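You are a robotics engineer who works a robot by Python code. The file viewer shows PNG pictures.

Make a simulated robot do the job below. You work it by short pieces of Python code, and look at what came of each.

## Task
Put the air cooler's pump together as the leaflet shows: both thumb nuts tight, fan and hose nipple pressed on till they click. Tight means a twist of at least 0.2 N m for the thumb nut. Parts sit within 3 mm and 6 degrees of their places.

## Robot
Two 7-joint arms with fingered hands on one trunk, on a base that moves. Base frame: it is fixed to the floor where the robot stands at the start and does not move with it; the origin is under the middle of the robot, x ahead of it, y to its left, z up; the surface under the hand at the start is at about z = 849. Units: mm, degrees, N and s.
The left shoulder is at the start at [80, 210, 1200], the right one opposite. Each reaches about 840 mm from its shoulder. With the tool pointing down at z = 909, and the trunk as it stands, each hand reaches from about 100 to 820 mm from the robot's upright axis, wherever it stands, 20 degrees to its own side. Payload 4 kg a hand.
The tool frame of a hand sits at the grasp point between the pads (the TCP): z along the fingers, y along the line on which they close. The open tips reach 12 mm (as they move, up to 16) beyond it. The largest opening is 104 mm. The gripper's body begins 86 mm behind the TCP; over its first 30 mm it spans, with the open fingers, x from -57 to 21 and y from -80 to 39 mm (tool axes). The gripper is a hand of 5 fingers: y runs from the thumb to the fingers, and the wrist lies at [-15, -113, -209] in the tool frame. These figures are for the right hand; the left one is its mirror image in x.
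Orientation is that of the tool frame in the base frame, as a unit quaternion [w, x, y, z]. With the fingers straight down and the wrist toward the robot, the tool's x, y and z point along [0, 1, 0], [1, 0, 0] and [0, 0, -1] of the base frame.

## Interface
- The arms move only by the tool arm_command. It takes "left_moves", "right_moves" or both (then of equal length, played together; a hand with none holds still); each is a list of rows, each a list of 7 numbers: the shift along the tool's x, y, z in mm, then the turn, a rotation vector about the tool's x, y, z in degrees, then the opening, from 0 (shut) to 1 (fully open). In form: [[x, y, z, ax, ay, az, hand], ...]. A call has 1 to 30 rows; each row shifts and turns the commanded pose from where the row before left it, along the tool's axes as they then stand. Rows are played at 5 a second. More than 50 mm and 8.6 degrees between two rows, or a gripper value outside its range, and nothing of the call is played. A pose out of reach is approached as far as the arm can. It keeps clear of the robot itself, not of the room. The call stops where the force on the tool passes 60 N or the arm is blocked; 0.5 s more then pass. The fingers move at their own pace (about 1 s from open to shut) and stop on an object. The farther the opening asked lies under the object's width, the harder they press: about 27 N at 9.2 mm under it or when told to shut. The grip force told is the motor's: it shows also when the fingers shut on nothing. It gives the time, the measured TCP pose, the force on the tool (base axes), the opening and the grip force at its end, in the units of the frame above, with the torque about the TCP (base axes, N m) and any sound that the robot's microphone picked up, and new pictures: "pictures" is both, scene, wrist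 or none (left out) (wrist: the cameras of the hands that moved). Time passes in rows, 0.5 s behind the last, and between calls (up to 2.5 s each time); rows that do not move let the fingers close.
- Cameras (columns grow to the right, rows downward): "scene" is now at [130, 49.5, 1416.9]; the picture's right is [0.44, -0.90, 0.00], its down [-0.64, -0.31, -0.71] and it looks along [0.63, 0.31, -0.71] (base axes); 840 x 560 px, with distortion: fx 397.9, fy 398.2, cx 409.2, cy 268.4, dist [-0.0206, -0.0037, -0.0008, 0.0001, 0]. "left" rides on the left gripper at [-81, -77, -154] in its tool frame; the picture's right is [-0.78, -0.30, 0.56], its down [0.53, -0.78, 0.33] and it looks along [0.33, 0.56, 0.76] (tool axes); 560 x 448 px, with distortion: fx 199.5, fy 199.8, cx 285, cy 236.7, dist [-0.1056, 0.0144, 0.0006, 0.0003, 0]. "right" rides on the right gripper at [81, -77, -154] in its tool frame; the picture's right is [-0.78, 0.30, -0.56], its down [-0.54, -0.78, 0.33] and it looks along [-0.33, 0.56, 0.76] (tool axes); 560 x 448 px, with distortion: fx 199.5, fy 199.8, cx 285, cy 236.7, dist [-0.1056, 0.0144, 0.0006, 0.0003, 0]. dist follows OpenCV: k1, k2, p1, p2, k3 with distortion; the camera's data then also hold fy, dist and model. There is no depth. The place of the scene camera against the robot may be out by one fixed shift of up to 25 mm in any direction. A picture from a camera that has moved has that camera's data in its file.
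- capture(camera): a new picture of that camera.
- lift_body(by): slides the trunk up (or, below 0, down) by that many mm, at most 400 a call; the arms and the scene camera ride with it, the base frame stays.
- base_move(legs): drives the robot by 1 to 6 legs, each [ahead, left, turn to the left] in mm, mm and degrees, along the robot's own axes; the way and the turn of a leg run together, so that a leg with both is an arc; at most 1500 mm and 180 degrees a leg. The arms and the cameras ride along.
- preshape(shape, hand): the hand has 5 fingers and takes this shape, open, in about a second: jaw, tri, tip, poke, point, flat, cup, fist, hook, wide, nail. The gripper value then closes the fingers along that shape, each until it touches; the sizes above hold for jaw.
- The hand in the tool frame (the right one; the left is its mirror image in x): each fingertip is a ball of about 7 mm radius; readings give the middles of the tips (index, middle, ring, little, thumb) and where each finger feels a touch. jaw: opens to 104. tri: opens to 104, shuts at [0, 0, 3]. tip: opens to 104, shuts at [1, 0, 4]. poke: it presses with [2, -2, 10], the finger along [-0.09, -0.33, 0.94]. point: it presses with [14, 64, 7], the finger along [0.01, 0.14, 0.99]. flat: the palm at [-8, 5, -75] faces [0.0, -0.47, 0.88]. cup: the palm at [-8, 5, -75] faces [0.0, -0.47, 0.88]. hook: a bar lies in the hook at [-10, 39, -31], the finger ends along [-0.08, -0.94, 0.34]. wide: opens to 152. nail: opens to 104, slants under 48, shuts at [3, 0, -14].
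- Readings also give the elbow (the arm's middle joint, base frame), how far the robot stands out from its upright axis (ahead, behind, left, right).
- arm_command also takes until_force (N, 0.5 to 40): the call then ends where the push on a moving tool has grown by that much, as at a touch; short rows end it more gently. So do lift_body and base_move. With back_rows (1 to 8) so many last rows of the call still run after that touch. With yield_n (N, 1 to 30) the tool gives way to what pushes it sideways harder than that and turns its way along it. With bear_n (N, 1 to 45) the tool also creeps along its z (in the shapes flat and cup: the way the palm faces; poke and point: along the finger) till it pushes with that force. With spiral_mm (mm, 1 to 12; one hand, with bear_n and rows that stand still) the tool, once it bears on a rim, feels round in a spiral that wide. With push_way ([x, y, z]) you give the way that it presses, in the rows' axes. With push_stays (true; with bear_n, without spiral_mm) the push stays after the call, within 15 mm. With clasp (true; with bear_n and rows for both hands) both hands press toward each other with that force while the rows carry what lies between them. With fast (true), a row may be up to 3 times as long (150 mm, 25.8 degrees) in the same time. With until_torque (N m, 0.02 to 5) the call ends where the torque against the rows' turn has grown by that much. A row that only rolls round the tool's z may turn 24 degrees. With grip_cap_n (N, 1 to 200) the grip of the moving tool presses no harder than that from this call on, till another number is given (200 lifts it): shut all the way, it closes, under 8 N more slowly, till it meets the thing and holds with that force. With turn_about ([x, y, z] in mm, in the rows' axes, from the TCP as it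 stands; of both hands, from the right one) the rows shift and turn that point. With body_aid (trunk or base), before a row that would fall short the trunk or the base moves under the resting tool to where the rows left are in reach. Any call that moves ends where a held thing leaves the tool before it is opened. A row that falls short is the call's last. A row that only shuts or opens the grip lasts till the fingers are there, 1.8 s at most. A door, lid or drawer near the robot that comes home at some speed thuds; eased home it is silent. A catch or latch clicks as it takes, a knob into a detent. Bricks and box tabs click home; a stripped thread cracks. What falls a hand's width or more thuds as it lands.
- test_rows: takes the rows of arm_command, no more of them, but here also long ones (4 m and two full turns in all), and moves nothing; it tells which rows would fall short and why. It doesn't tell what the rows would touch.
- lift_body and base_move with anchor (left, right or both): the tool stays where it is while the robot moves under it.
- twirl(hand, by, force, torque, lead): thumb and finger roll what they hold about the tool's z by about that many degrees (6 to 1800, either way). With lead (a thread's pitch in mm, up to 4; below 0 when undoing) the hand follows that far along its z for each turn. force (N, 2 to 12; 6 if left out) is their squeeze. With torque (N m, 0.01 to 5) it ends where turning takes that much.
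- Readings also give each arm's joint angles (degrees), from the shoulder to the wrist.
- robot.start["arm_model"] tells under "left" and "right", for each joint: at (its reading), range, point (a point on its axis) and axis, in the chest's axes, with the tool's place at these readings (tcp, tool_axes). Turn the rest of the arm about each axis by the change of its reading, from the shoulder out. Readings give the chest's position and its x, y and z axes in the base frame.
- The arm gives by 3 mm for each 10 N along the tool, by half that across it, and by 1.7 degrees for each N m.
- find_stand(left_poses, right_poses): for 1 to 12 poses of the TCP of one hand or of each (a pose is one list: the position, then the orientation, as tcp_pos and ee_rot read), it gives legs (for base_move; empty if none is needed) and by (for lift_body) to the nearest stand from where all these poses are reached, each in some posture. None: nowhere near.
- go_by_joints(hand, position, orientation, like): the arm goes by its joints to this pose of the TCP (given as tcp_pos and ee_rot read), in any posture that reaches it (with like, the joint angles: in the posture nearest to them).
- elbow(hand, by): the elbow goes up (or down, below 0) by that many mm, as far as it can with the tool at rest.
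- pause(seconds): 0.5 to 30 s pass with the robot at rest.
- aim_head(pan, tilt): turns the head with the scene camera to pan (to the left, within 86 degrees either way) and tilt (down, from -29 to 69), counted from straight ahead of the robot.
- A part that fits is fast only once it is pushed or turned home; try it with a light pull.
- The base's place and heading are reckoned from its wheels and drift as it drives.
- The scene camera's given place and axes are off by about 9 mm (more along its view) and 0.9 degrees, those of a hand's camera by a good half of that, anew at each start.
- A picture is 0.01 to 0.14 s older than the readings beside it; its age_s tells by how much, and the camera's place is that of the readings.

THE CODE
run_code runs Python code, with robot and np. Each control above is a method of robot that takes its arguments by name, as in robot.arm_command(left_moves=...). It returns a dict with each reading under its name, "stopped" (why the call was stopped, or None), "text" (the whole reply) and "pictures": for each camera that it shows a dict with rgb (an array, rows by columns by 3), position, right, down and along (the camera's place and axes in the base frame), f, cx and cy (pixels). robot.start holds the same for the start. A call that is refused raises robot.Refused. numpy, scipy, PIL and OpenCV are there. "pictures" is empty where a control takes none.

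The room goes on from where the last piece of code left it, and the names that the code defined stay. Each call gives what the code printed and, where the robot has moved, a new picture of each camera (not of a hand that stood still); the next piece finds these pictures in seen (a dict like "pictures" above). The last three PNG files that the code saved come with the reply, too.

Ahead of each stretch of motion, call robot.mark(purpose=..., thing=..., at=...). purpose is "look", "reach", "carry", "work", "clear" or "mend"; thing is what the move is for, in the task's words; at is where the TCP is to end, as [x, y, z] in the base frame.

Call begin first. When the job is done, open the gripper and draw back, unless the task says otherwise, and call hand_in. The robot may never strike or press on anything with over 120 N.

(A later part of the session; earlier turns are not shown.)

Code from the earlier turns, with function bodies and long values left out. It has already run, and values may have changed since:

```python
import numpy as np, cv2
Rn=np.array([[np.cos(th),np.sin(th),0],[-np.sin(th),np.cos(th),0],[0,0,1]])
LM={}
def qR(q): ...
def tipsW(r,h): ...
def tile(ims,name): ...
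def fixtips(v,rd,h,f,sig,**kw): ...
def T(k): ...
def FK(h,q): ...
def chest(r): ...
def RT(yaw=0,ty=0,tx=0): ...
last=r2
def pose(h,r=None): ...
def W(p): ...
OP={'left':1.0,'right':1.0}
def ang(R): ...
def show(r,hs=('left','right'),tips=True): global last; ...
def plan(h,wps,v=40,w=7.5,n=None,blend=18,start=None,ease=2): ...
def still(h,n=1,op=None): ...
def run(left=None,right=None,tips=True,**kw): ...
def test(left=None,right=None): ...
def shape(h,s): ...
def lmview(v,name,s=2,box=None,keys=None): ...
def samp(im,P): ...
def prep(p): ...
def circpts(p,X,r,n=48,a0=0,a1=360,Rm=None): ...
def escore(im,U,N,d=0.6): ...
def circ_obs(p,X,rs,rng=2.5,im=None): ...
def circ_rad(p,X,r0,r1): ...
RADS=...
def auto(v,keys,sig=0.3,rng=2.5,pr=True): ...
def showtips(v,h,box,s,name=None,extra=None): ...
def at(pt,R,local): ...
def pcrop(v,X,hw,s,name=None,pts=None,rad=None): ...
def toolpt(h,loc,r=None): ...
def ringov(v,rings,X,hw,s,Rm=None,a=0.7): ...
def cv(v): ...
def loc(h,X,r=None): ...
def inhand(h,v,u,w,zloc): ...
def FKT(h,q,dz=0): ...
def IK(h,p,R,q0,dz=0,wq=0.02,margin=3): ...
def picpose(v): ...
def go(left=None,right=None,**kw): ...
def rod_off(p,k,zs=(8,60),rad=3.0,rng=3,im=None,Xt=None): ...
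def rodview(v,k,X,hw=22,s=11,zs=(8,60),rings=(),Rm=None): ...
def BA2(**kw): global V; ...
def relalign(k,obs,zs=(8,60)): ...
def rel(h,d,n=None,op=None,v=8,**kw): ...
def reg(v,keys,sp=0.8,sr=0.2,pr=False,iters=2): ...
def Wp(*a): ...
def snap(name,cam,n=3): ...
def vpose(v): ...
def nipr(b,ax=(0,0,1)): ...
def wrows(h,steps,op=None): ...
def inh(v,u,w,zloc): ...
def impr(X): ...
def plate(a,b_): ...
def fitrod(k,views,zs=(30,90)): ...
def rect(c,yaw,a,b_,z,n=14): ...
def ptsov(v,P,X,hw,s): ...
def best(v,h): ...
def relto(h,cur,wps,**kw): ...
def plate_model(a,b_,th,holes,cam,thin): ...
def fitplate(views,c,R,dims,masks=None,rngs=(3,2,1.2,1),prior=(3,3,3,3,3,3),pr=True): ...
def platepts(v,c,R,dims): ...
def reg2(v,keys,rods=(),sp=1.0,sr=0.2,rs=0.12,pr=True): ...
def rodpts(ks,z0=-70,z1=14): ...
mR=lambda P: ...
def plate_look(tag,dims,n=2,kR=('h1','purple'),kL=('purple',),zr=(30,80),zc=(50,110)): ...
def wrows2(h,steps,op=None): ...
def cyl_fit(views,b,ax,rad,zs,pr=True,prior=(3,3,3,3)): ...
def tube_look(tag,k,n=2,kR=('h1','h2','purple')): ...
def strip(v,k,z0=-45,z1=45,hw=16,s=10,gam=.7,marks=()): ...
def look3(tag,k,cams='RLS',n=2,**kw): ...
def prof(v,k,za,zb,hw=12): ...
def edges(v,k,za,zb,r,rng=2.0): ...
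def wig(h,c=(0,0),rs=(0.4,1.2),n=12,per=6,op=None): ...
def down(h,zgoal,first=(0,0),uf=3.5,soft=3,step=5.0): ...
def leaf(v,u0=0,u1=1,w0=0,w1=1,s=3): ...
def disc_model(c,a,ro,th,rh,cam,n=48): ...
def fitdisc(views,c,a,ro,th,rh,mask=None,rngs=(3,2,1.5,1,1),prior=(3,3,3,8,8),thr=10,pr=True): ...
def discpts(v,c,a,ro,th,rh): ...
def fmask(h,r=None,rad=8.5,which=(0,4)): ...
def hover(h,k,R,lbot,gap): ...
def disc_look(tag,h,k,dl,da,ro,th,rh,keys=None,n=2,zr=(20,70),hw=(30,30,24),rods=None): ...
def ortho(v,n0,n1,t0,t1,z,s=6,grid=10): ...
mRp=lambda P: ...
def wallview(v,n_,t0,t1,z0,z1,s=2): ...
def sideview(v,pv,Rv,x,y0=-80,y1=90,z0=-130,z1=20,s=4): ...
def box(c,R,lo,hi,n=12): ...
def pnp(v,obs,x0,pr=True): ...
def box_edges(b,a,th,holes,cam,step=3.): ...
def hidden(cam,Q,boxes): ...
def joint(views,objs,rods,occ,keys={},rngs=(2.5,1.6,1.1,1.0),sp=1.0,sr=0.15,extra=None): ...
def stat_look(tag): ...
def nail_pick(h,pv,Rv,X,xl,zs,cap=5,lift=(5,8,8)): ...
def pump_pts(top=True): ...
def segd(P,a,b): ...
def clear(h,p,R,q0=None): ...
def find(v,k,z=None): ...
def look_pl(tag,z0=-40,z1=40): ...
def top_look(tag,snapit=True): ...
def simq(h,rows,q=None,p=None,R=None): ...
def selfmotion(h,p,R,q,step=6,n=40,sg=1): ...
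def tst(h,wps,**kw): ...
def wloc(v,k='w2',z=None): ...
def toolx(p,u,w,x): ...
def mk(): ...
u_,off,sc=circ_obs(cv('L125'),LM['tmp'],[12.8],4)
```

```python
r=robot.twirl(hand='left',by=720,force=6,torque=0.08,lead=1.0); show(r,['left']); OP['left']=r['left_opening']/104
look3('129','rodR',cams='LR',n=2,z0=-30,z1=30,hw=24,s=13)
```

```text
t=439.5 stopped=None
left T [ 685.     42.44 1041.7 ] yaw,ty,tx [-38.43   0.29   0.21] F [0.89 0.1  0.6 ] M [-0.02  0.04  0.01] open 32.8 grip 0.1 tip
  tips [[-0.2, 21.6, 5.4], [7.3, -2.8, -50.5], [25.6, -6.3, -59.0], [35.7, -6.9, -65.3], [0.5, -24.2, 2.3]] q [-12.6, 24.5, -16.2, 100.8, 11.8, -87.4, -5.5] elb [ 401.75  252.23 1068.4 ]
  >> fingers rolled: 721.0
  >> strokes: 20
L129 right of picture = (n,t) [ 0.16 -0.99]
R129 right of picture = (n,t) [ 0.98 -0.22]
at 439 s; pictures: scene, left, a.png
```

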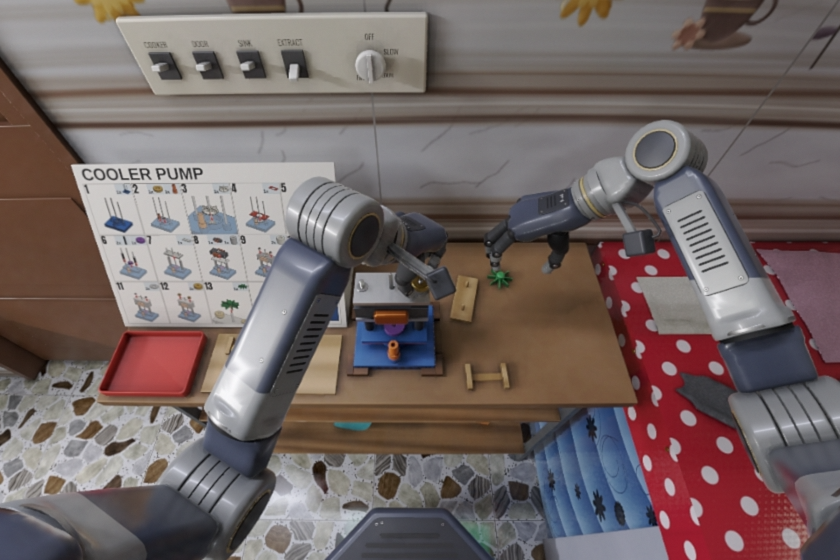

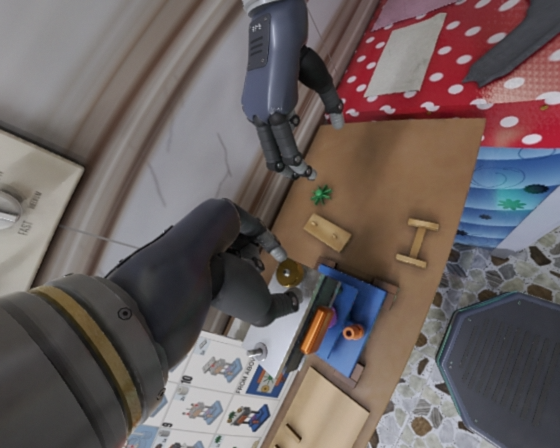

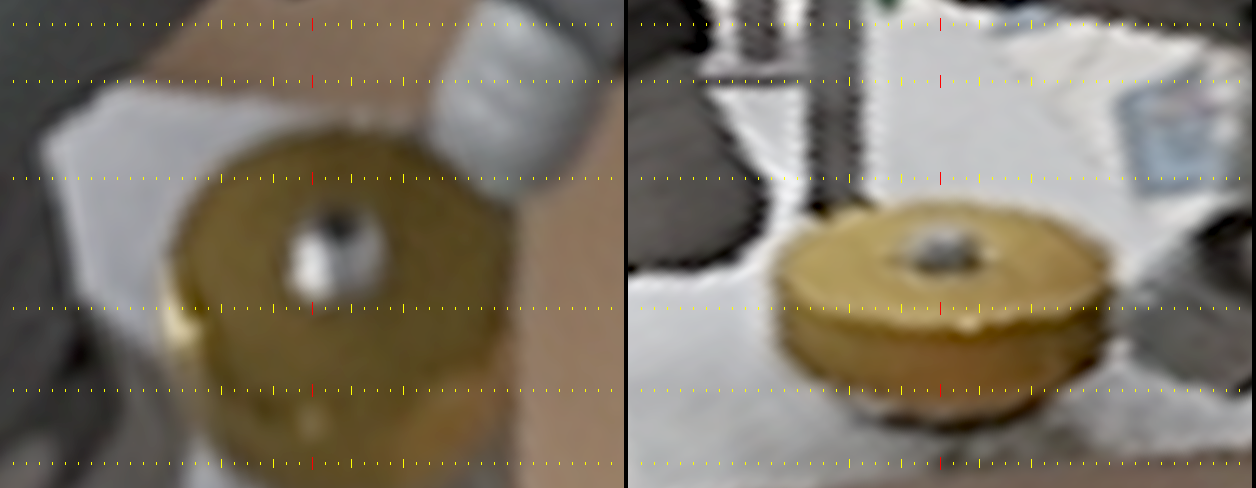

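```python
r=robot.twirl(hand='left',by=540,force=6,torque=0.08,lead=1.4); show(r,['left']); OP['left']=r['left_opening']/104
look3('130','rodR',cams='LR',n=2,z0=-30,z1=30,hw=24,s=13)
```

```text
t=485.0 stopped=the twist at the wrist rose to the torque asked for
left T [ 686.14   41.49 1046.8 ] yaw,ty,tx [-37.37   0.37   0.3 ] F [0.16 0.15 0.  ] M [-0.   -0.04 -0.01] open 43.4 grip 0.0 tip
  tips [[0.1, 28.8, 4.6], [8.5, -3.9, -47.2], [25.3, -7.1, -55.4], [35.7, -7.8, -60.0], [0.0, -30.4, 3.3]] q [-13.1, 25.4, -16.3, 100.8, 11.0, -88.2, -4.2] elb [ 407.72  251.07 1071.6 ]
  >> fingers rolled: 536.0
  >> strokes: 17
  >> stopped: the twist at the wrist rose to the torque asked for
L130 right of picture = (n,t) [ 0.2  -0.98]
R130 right of picture = (n,t) [ 0.98 -0.22]
at 485 s; pictures: scene, left, a.png
```

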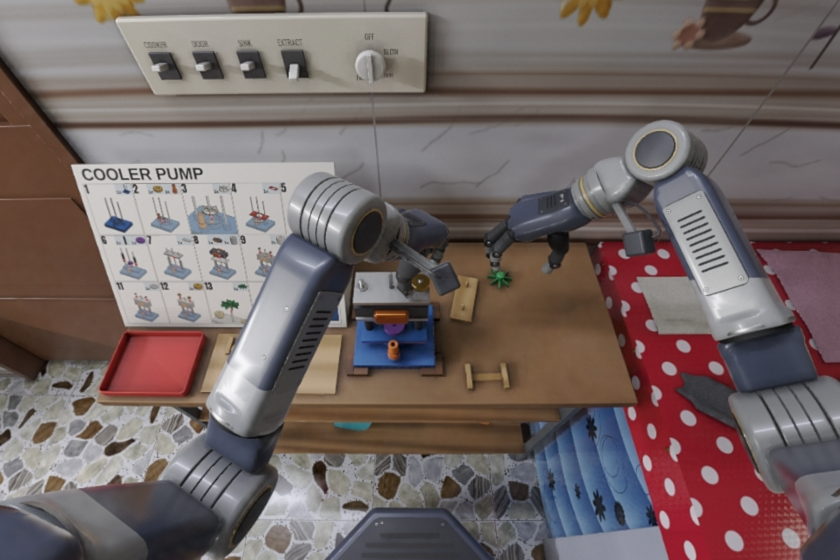

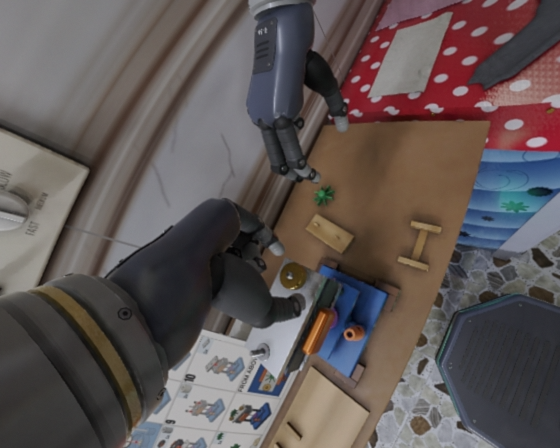

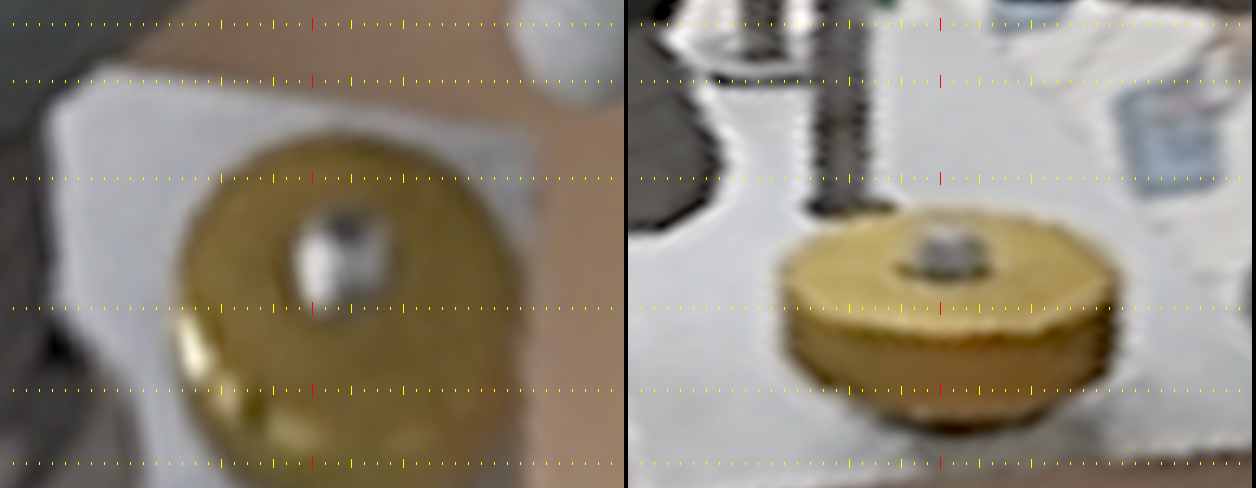

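```python
p,R=pose('left'); pv,Rv=vpose('L130')
LM['tmp']=Rn.T@np.r_[T('rodR')[:2],1041.0]
u_,off,sc=circ_obs(cv('L130'),LM['tmp'],[12.8],5); zl=.5*(p[2]+pv[2])-1041.0; l=inh('L130',*u_,zl); print(l,sc)
Xn=p+R@l; Rt=RT(-17); tg=at(Xn,Rt,[-0.1,-0.8,0]); tg[2]=1040.8; print(Xn,tg)
robot.mark(purpose='work',thing='thumb nut',at=W(tg))
go(left=plan('left',[(tg,Rt,34)],n=4))
run(left=still('left',3,0),grip_cap_n=25)
```

```text
[-0.69 -1.7   5.88] 14.236041069030762
[ 684.37   42.01 1040.92] [ 685.16   41.87 1040.8 ]
t=486.9 stopped=None
left T [ 684.65   43.21 1041.7 ] yaw,ty,tx [-17.05  -0.08  -0.08] F [0.17 0.47 0.3 ] M [-0.06 -0.01  0.01] open 32.7 grip 0.1 tip
  tips [[0.1, 25.5, 4.0], [8.5, -3.9, -47.2], [25.1, -6.5, -55.5], [37.7, -8.2, -61.5], [0.2, -24.9, 3.1]] q [-18.5, 23.4, -17.3, 102.0, -4.8, -89.0, 18.1] elb [ 393.83  243.87 1063.2 ]
  >> left joints allow a turn about the tool's z of: [200.0, -170.0]
t=488.6 stopped=None
left T [ 685.63   44.98 1040.1 ] yaw,ty,tx [-17.05  -0.08  -0.08] F [ 1.13  2.46 -0.2 ] M [-0.04 -0.04  0.  ] open 19.0 grip 24.8 tip
  tips [[0.4, 17.5, 4.2], [9.0, -3.9, -55.8], [25.0, -5.2, -63.5], [35.4, -6.7, -69.7], [0.1, -17.6, 1.5]] q [-18.5, 23.3, -17.3, 102.0, -4.9, -88.9, 18.0] elb [ 393.22  242.82 1064.5 ]
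  >> left_mean force: [0.56, 1.05, -0.12]
  >> left_touch: [[-1.3, 13.8, 3.8], -, -, -, [-0.9, -12.7, 1.7]]
  >> right_mean force: [0.23, 0.0, -0.02]
  >> left joints allow a turn about the tool's z of: [200.0, -170.0]
at 489 s; pictures: scene, left
```

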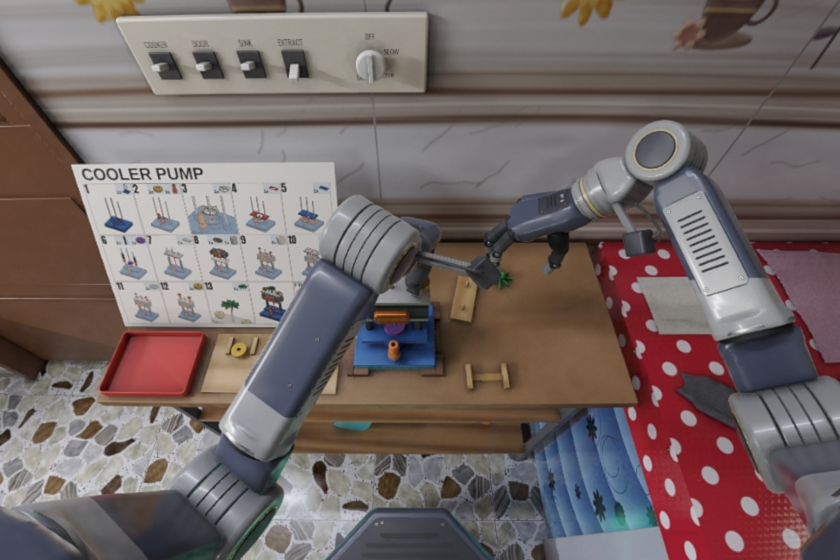

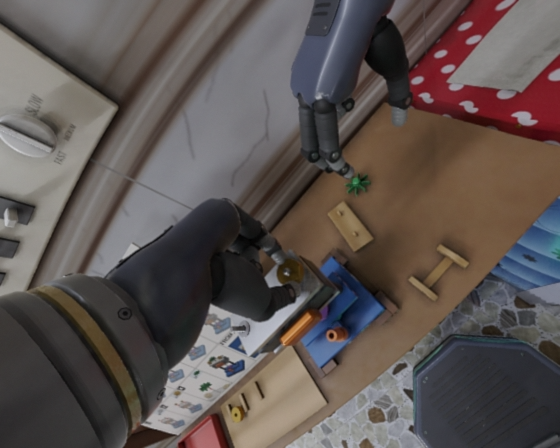

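```python
r=go(left=[[0,0,0,0,0,3,0]]*14,until_torque=0.28,turn_about=[-0.3,0,0])
snap('S131','scene',2); snap('R131','right',2)
tile([ringov('S131',[],Rn.T@np.array([684,87,900.]),70,6),ringov('S121',[],Rn.T@np.array([684,87,900.]),70,6)],'a.png')
```

```text
t=492.6 stopped=None
left T [ 685.27   43.73 1039.6 ] yaw,ty,tx [-58.75   0.05  -0.15] F [ 2.31 -0.11  0.3 ] M [-0.06 -0.07  0.18] open 19.7 grip 24.8 tip
  tips [[0.4, 17.5, 4.2], [9.0, -3.9, -57.9], [24.6, -5.0, -65.9], [36.3, -6.1, -69.8], [-3.2, -18.2, 2.3]] q [-8.1, 27.5, -15.3, 95.7, 27.3, -89.4, -27.4] elb [ 420.7   256.69 1073.8 ]
  >> left_touch: [[-0.8, 12.5, 3.8], -, -, -, [-1.7, -12.9, 1.2]]
  >> left joints allow a turn about the tool's z of: [160.0, -210.0]
crop 324 256 6
crop 324 255 6
at 493 s; pictures: scene, left, a.png
```

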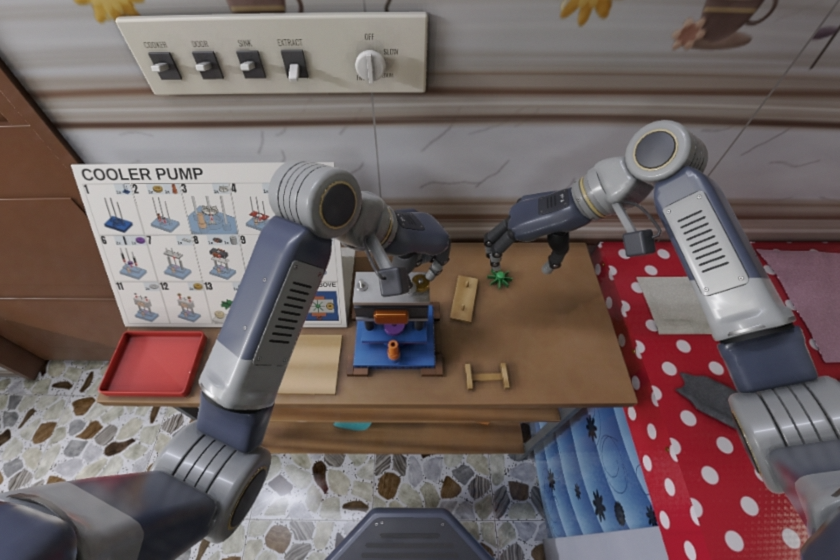

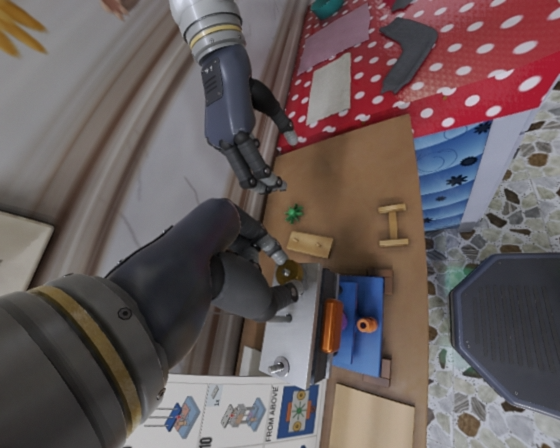

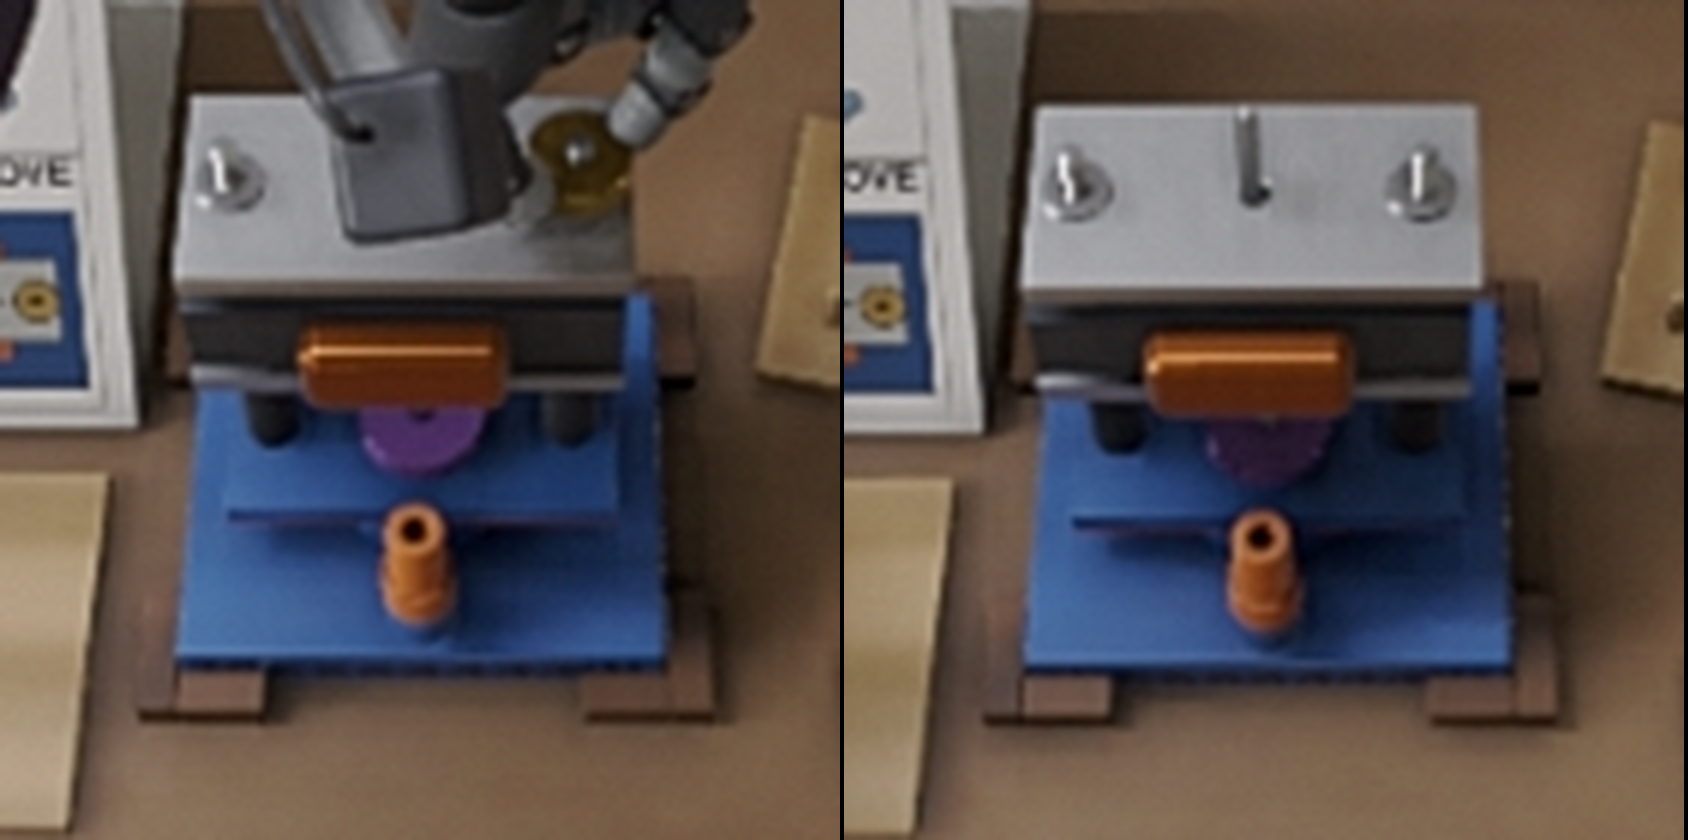

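```python
run(left=still('left',1,33),tips=False)
go(left=[[0,0,0,0,0,-a,33/104] for a in (8,15,17,12)],turn_about=[-0.3,-0.3,0],tips=False)
run(left=still('left',2,0),grip_cap_n=30)
r=go(left=[[0,0,0,0,0,a,0] for a in [4,5,5,5,5,4]+[3]*10],until_torque=0.29,turn_about=[-0.3,0,0])
```

```text
t=493.9 stopped=None
left T [ 684.93   43.11 1040.2 ] yaw,ty,tx [-59.11  -0.05  -0.1 ] F [-0.34  1.09 -0.5 ] M [0.02 0.05 0.  ] open 35.3 grip 0.1 tip
  >> left_mean force: [0.17, 0.12, -0.19]
  >> right_mean force: [-0.02, 0.15, 0.0]
  >> left joints allow a turn about the tool's z of: [160.0, -210.0]
t=495.2 stopped=None
left T [ 684.71   43.09 1042.4 ] yaw,ty,tx [-6.8  -0.36 -0.28] F [ 0.5  -0.08 -0.3 ] M [ 0.02  0.03 -0.03] open 35.6 grip 0.2 tip
  >> left joints allow a turn about the tool's z of: [210.0, -160.0]
t=496.7 stopped=None
left T [ 685.03   45.1  1040.5 ] yaw,ty,tx [-6.8  -0.29 -0.37] F [0.61 1.05 0.7 ] M [-0.01 -0.03  0.08] open 20.4 grip 26.9 tip
  tips [[0.4, 16.6, 4.1], [7.8, -3.7, -54.0], [25.0, -7.0, -62.2], [35.4, -9.0, -67.2], [-2.0, -17.7, 2.1]] q [-21.6, 24.1, -17.7, 100.9, -11.9, -91.5, 29.1] elb [ 397.38  237.1  1067.2 ]
  >> left_mean force: [0.25, 0.34, 0.34]
  >> left_touch: [[-1.5, 13.0, 5.4], -, -, -, [-1.3, -14.5, 2.4]]
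  >> right_mean force: [-0.02, -0.16, -0.17]
  >> left joints allow a turn about the tool's z of: [210.0, -160.0]
t=501.7 stopped=stopped in row 15 (left hand): the torque grew by the amount asked; the commanded pose is now the measured one
left T [ 686.38   43.   1040.8 ] yaw,ty,tx [-57.11   0.05   0.1 ] F [-0.7  -0.17  0.1 ] M [0.02 0.03 0.39] open 18.8 grip 26.6 tip
  tips [[0.0, 17.5, 3.9], [8.0, -2.2, -58.4], [25.2, -4.9, -65.7], [37.4, -5.1, -71.5], [-2.0, -17.7, 2.1]] q [-8.5, 27.5, -15.3, 96.0, 26.2, -89.3, -25.8] elb [ 418.25  258.99 1074.2 ]
  >> left_touch: [[-0.7, 13.2, 4.5], -, -, -, [-0.7, -13.4, 2.1]]
  >> left joints allow a turn about the tool's z of: [160.0, -210.0]
  >> stopped in row 15 (left hand): the torque grew by the amount asked; the commanded pose is now the measured one
at 502 s; pictures: scene
```

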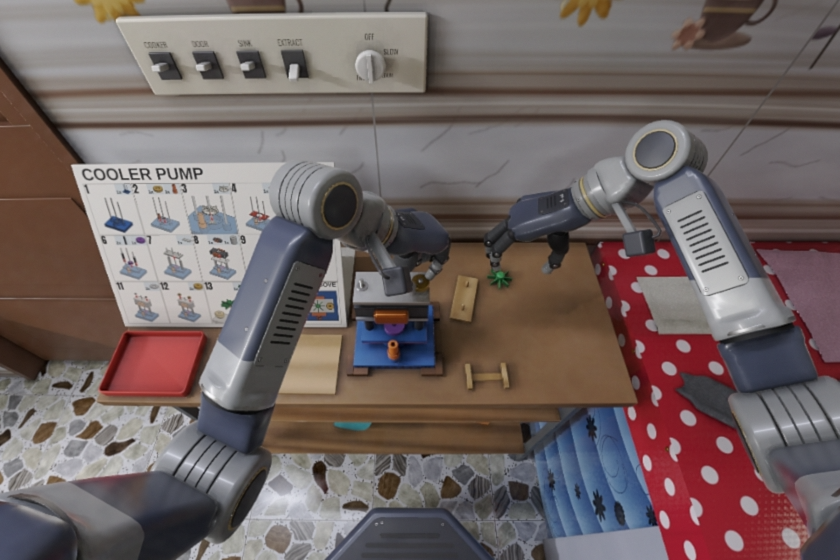

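```python
robot.mark(purpose='clear',thing='thumb nut',at=W(pose('left')[0]+[0,0,45]))
run(left=still('left',1,36),tips=False)
p,R=pose('left'); Rn1=RT(-12); hv=np.r_[T('nut1')[:2]+[0.6,0.0],893]
rows=plan('left',[(p+[0,0,22],None,38),(p+[-5,3,46],RT(-54),40),((650,140,1088),RT(-42),40),((636,290,1020),RT(-24),40),(hv+[-3,-5,45],RT(-14),40),(hv,Rn1,40)],v=42)
robot.mark(purpose='reach',thing='second thumb nut',at=W(np.r_[hv[:2],871.5]))
go(left=rows)
snap('L132','left'); snap('R132','right'); snap('S132','scene',2)
RADS['nut1']=[3.0,12.8]
u_,X=wloc('L132','nut1')
tile([ringov('L132',[(Rn.T@X,12.8),(Rn.T@X,3.3)],Rn.T@X,45,8),ringov('R132',[],LM['rodC'],45,8)],'a.png')
```

```text
t=503.2 stopped=None
left T [ 686.86   43.14 1040.8 ] yaw,ty,tx [-57.83   0.     0.  ] F [-0.16 -0.15 -0.6 ] M [-0.01  0.   -0.03] open 36.1 grip 0.1 tip
  >> left_mean force: [-0.31, -0.08, -0.15]
  >> right_mean force: [0.03, -0.1, -0.13]
  >> left joints allow a turn about the tool's z of: [160.0, -210.0]
t=507.2 stopped=None
left T [651.02 362.59 893.4 ] yaw,ty,tx [-12.34  -0.16   0.01] F [ 0.02 -0.22  0.4 ] M [-0.02  0.02  0.01] open 39.2 grip 0.1 tip
  tips [[0.5, 27.2, 3.5], [8.8, -3.5, -47.2], [24.6, -7.3, -56.4], [35.9, -8.3, -62.4], [-0.5, -28.1, 2.4]] q [21.0, 0.5, 7.0, 96.2, 25.0, -68.9, -43.8] elb [ 280.94  263.13 1048.8 ]
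  >> left joints allow a turn about the tool's z of: [170.0, -220.0]
px [296.44 276.22] off [-0.21 -0.81] score 12.1 X [651.48 362.3  871.73] tool [ 0.73  0.38 22.23] pv [650.97 361.75 893.96]
crop 251 231 8
crop 253 60 8
at 507 s; pictures: scene, left, a.png
```

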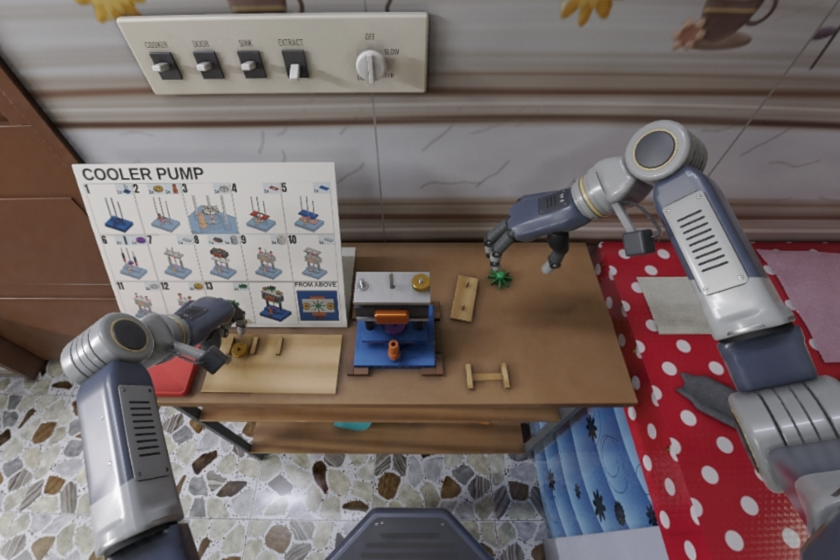

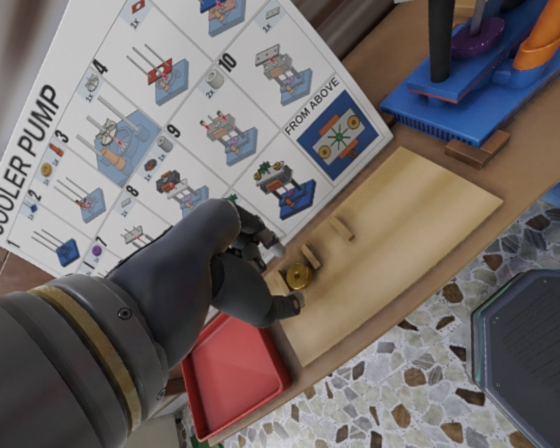

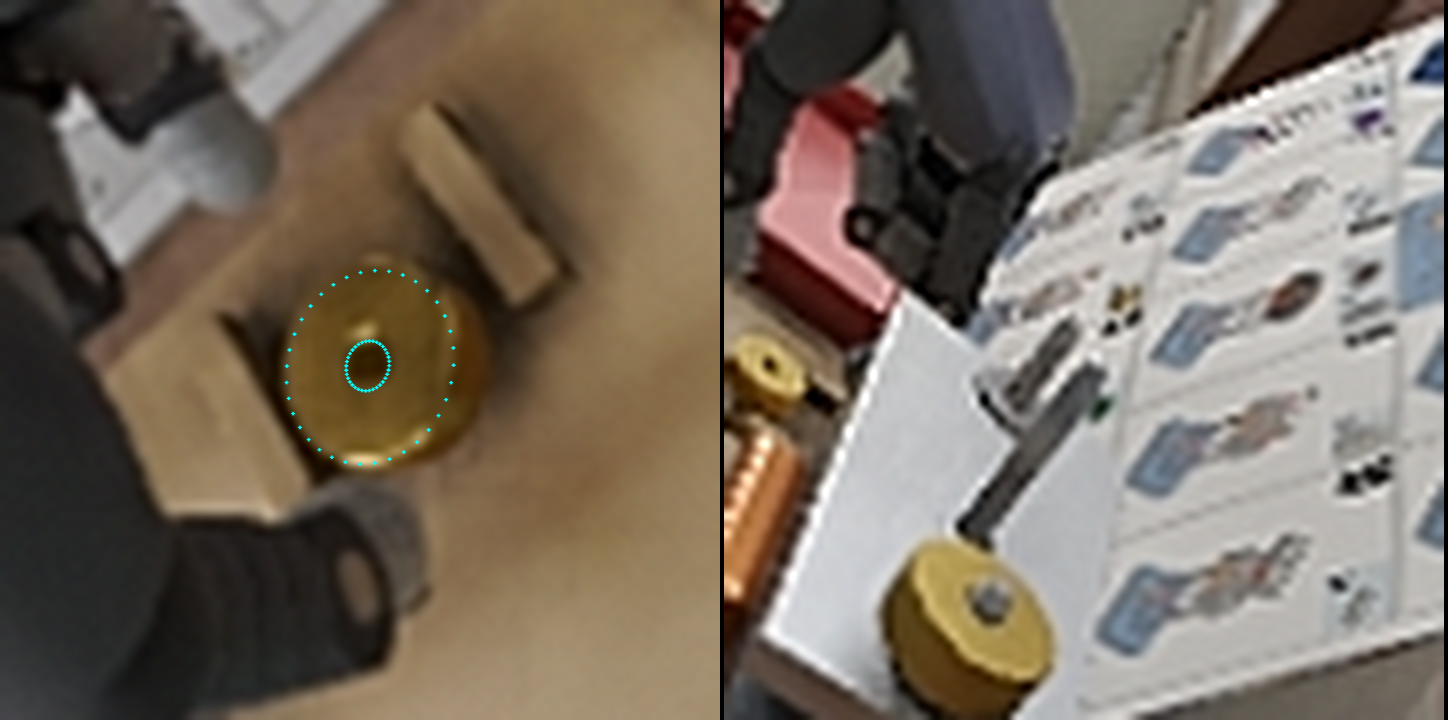

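```python
pv,Rv=vpose('L132'); d=Rv@np.array([0.0,1.0,0]); p,R=pose('left'); cur=np.r_[p[:2],.5*(p[2]+pv[2])]
go(left=relto('left',cur,[(np.r_[(cur+d)[:2],871.3],None,36)],n=4))
snap('L133','left',2); u_,X=wloc('L133','nut1'); pv,Rv=vpose('L133'); l=inh('L133',*u_,.5*(pv[2]+pose('left')[0][2])-871.8); print(l)
dx,dy=float(np.clip(l[0]+0.3,-2.5,2.5)),float(np.clip(l[1]+0.8,-2,2))
run(left=[[dx,dy,0,0,0,0,32/104]]+still('left',2,0),grip_cap_n=9)
R2=RT(-30); hv=np.r_[T('rodL')[:2]+[1.0,-0.8],1062.5]
p,R=pose('left')
rows=wrows('left',[(0,0,6),(0,0,12)],0)+plan('left',[(p+[-6,-8,75],RT(-14),0),((645,290,1025),RT(-21),0),((668,180,1080),RT(-28),0),(hv+[0,2,14],R2,0),(hv,R2,0)],start=(p+[0,0,18],R),v=40)
robot.mark(purpose='carry',thing='second thumb nut',at=W(hv-[0,0,17]))
if last['left_opening']>20:
    go(left=rows)
    look3('134','rodL',cams='LRS',n=2,z0=-25,z1=40,hw=22,s=13)
```

```text
t=508.2 stopped=None
left T [652.75 361.52 870.8 ] yaw,ty,tx [-12.34  -0.25  -0.06] F [-1.01  0.16  0.5 ] M [ 0.06  0.01 -0.02] open 35.7 grip 0.1 tip
  tips [[-0.4, 25.3, 4.5], [8.8, -3.5, -47.2], [24.6, -7.3, -56.4], [35.9, -8.3, -62.4], [-0.3, -26.5, 2.6]] q [20.9, 0.1, 7.0, 92.0, 25.8, -64.8, -45.8] elb [ 280.22  263.5  1047.7 ]
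  >> left joints allow a turn about the tool's z of: [160.0, -210.0]
px [284.67 270.37] off [-0.66 -4.29] score 9.8 X [654.6  360.87 871.73] tool [-0.39  1.7  -0.89] pv [653.02 361.61 870.84]
[-0.44  1.65 -0.98]
t=510.0 stopped=None
left T [653.84 361.01 870.3 ] yaw,ty,tx [-12.26  -0.16   0.01] F [ 0.15 -0.16  0.5 ] M [-0.    0.02  0.  ] open 23.4 grip 9.4 tip
  tips [[-1.1, 16.7, 4.1], [8.7, -4.3, -54.2], [24.9, -7.0, -62.9], [36.2, -8.3, -68.1], [0.4, -19.9, 2.0]] q [20.8, 0.2, 7.0, 91.9, 25.7, -64.6, -45.6] elb [ 280.22  263.5  1047.7 ]
  >> left_mean force: [0.14, 0.06, -0.24]
  >> left_touch: [[-1.2, 12.4, 3.4], -, -, -, [-0.5, -14.0, 3.4]]
  >> right_mean force: [0.21, -0.09, -0.17]
  >> left joints allow a turn about the tool's z of: [160.0, -210.0]
t=513.7 stopped=None
left T [ 686.47  129.09 1063.3 ] yaw,ty,tx [-29.53   0.01  -0.16] F [ 0.67  0.93 -0.3 ] M [ 0.02 -0.02 -0.02] open 22.6 grip 9.6 tip
  tips [[-0.4, 16.6, 4.0], [9.4, -2.7, -58.5], [25.8, -4.2, -66.2], [36.5, -4.8, -69.6], [0.5, -18.9, 3.3]] q [-4.0, 21.3, -11.5, 109.6, 12.3, -93.6, -8.8] elb [ 387.16  267.49 1065.1 ]
  >> left_touch: [[-0.3, 13.1, 4.0], -, -, -, [1.5, -14.2, 3.3]]
  >> left joints allow a turn about the tool's z of: [190.0, -210.0]
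L134 right of picture = (n,t) [ 0.3  -0.95]
R134 right of picture = (n,t) [ 0.99 -0.16]
S134 right of picture = (n,t) [ 0.23 -0.97]
at 514 s; pictures: scene, left, a.png
```

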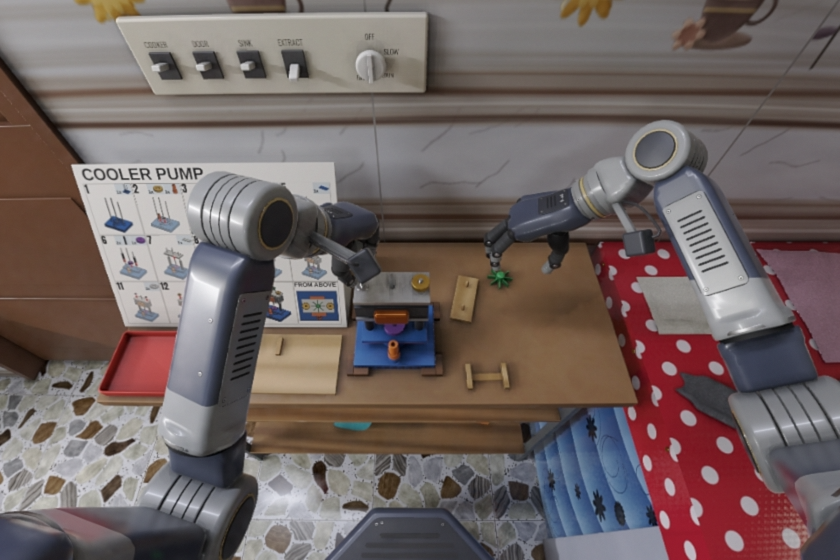

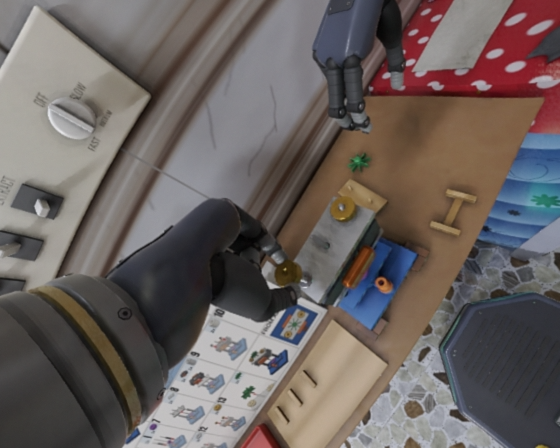

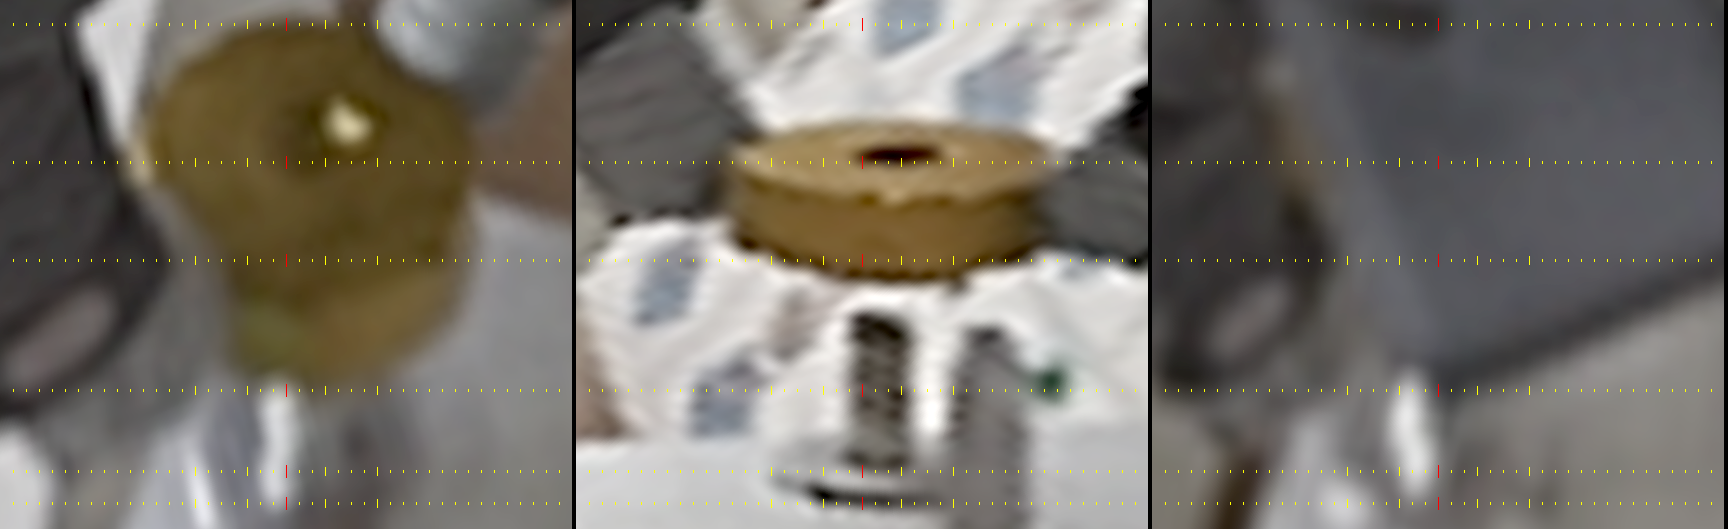

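```python
go(left=wrows('left',[(-1.05,0.3,-1),(0,0,-2),(0,0,-2),(0,0,-2),(0,0,-3),(0,0,-3),(0,0,-3),(0,0,-2),(0,0,-2),(0,0,-1.5)]),until_force=2.5)
look3('135','rodL',cams='LR',n=2,z0=-25,z1=40,hw=22,s=13)
```

```text
t=516.3 stopped=stopped in row 10 (left hand): the force on the tool changed by as much as was asked; the commanded pose now lies on the row's line, as far along as the tool got
left T [ 685.14  128.41 1044.6 ] yaw,ty,tx [-29.53   0.01  -0.16] F [-0.24 -0.66 -0.8 ] M [-0.05 -0.01  0.02] open 22.0 grip 9.2 tip
  tips [[-0.4, 16.6, 4.0], [9.4, -2.7, -58.5], [25.8, -4.2, -66.2], [36.5, -4.8, -69.6], [0.5, -18.9, 3.3]] q [-3.8, 18.2, -11.6, 108.8, 11.8, -89.9, -9.8] elb [ 370.97  267.87 1057.5 ]
  >> left_touch: [[0.0, 12.8, 4.1], -, -, -, [-0.4, -13.5, 2.9]]
  >> left joints allow a turn about the tool's z of: [190.0, -210.0]
  >> stopped in row 10 (left hand): the force on the tool changed by as much as was asked; the commanded pose now lies on the row's line, as far along as the tool got
L135 right of picture = (n,t) [ 0.3  -0.96]
R135 right of picture = (n,t) [ 0.99 -0.16]
at 516 s; pictures: scene, left, a.png
```

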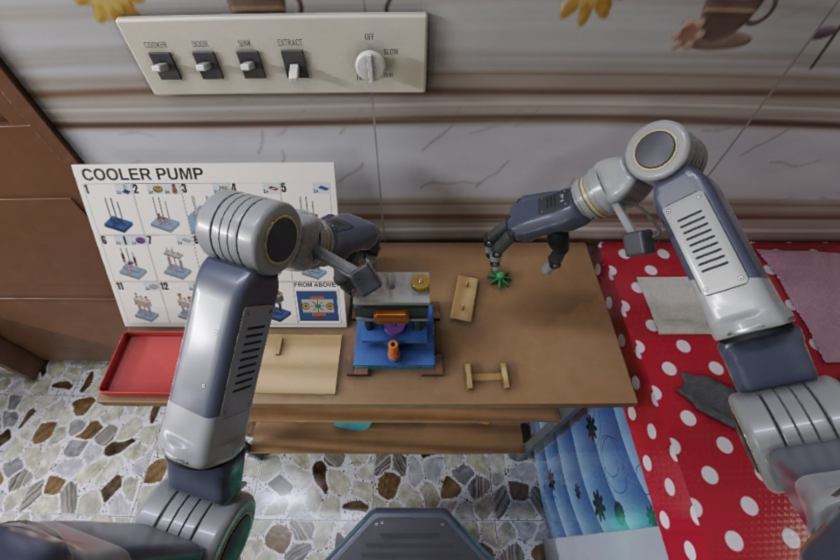

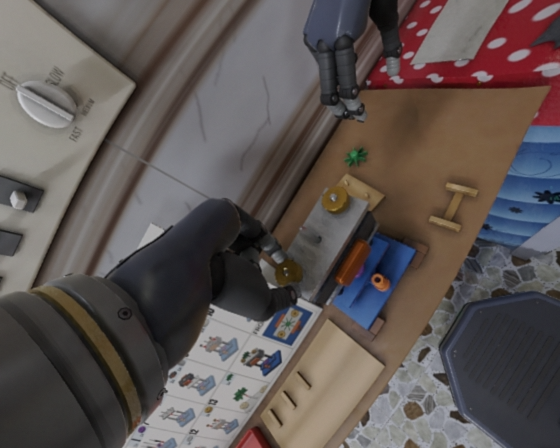

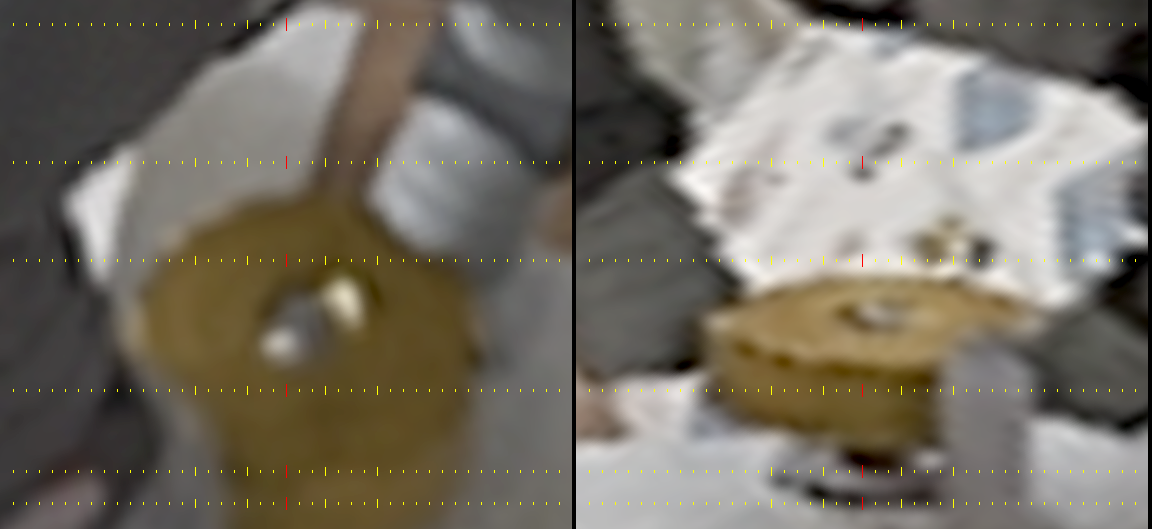

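```python
robot.mark(purpose='work',thing='second thumb nut',at=W(pose('left')[0]-[0,0,4]))
r=robot.twirl(hand='left',by=1000,force=6,torque=0.08,lead=1.25); show(r,['left']); OP['left']=r['left_opening']/104
look3('136','rodL',cams='LR',n=2,z0=-25,z1=40,hw=22,s=13)
```

```text
t=567.8 stopped=None
left T [ 684.67  131.15 1039.6 ] yaw,ty,tx [-29.94   0.1   -0.24] F [-0.21 -0.56 -0.9 ] M [-0.01 -0.01 -0.03] open 27.9 grip 0.2 tip
  tips [[0.6, 22.7, 4.8], [8.3, -2.7, -51.0], [24.7, -4.4, -59.1], [37.3, -7.1, -65.0], [0.1, -22.6, 3.0]] q [-3.5, 17.9, -11.6, 108.5, 12.2, -89.4, -10.6] elb [ 369.75  270.03 1059.7 ]
  >> fingers rolled: 998.0
  >> strokes: 26
L136 right of picture = (n,t) [ 0.28 -0.96]
R136 right of picture = (n,t) [ 0.99 -0.16]
at 568 s; pictures: scene, left, a.png
```

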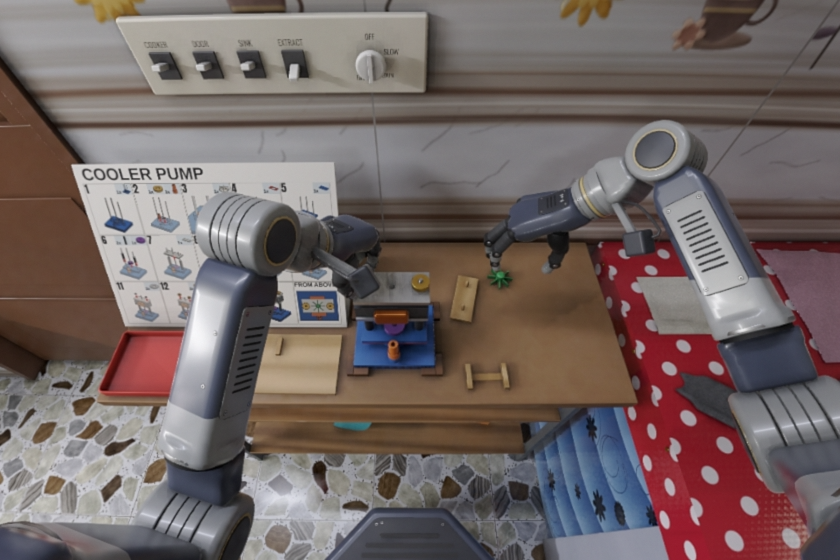

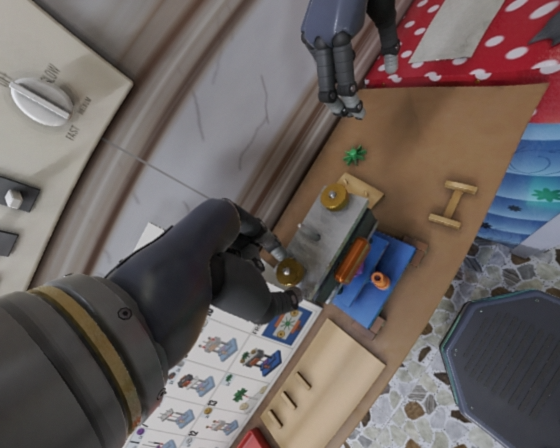

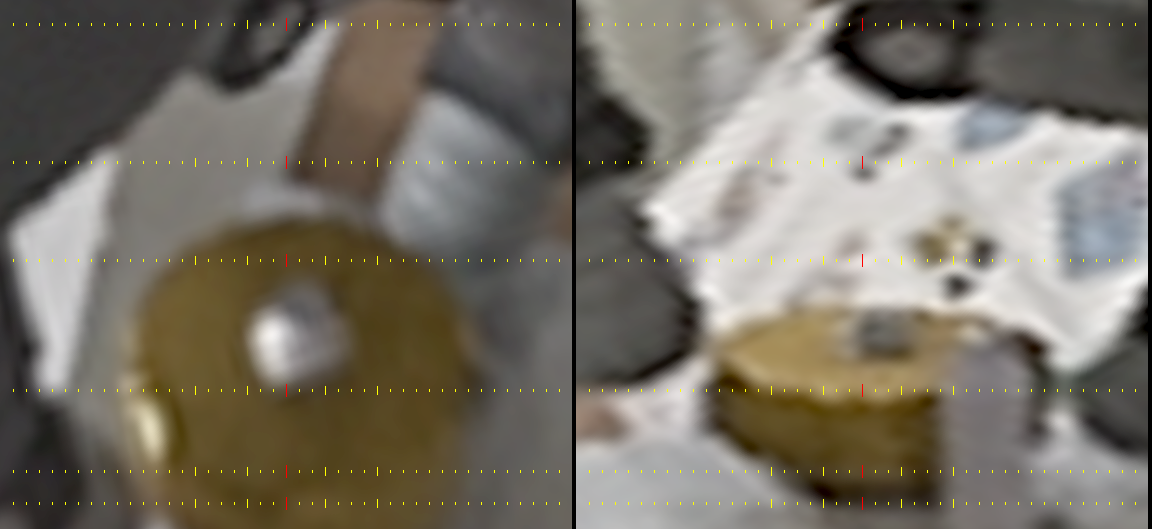

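```python
p,R=pose('left'); pv,Rv=vpose('L136')
LM['tmp']=Rn.T@np.r_[T('rodL')[:2],1041.0]
u_,off,sc=circ_obs(cv('L136'),LM['tmp'],[12.8],5); zl=.5*(p[2]+pv[2])-1041.0; l=inh('L136',*u_,zl); print(l,sc,pv)
rows=[[0,0,0,0,0,-a,34/104] for a in (6,14,16,14,6)]
rows[0][:3]=[float(np.clip(l[0]+.4,-1,1))*.7,float(np.clip(l[1]+.5,-1,1))*.7,-0.4]
go(left=rows,turn_about=[-0.3,-0.3,0],tips=False)
run(left=still('left',2,0),grip_cap_n=30)
m0=last['left_moment'][2]
r=go(left=[[0,0,0,0,0,a,0] for a in [4,5,5,5,5,5,5,4,4,4,4,4,4,3,3,3,3,3,3,3]],until_torque=0.27,turn_about=[-0.3,0,0])
```

```text
[-2.29  0.46 -1.36] 10.21165943145752 [ 685.44  131.23 1039.68]
t=569.3 stopped=None
left T [ 682.57  128.94 1039.9 ] yaw,ty,tx [26.22 -0.19 -0.45] F [ 0.17  0.47 -0.1 ] M [-0.06  0.   -0.01] open 31.2 grip 0.0 tip
  >> left joints allow a turn about the tool's z of: [250.0, -150.0]
t=570.8 stopped=None
left T [ 683.62  130.9  1038.5 ] yaw,ty,tx [26.12  0.08 -0.21] F [-1.93  1.68 -0.7 ] M [0.02 0.03 0.05] open 17.5 grip 26.6 tip
  tips [[0.2, 15.6, 4.3], [8.0, -3.8, -55.4], [23.9, -7.6, -61.6], [35.3, -7.9, -68.3], [1.4, -17.9, 2.9]] q [-20.0, 22.1, -15.6, 103.1, -27.2, -103.4, 50.0] elb [ 388.62  244.21 1064.4 ]
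  >> left_mean force: [-0.95, 0.7, -0.23]
  >> left_touch: [[-1.2, 13.2, 4.5], -, -, -, [0.5, -13.2, 3.1]]
  >> right_mean force: [0.04, -0.24, 0.1]
  >> left joints allow a turn about the tool's z of: [250.0, -150.0]
t=575.2 stopped=None
left T [ 686.2   131.54 1039.6 ] yaw,ty,tx [-52.4    0.3   -0.17] F [3.66 1.52 0.1 ] M [-0.   -0.06  0.13] open 17.6 grip 27.4 tip
  tips [[0.2, 16.4, 3.8], [8.1, -2.2, -57.8], [25.6, -3.7, -64.9], [36.5, -4.4, -70.9], [-2.4, -16.2, 3.7]] q [0.9, 22.3, -9.9, 102.5, 28.2, -94.2, -33.8] elb [ 392.09  275.57 1063.7 ]
  >> left_touch: [[-0.6, 13.8, 3.9], -, -, -, [-2.4, -12.7, 3.6]]
  >> left joints allow a turn about the tool's z of: [170.0, -230.0]
at 575 s; pictures: scene, left
```

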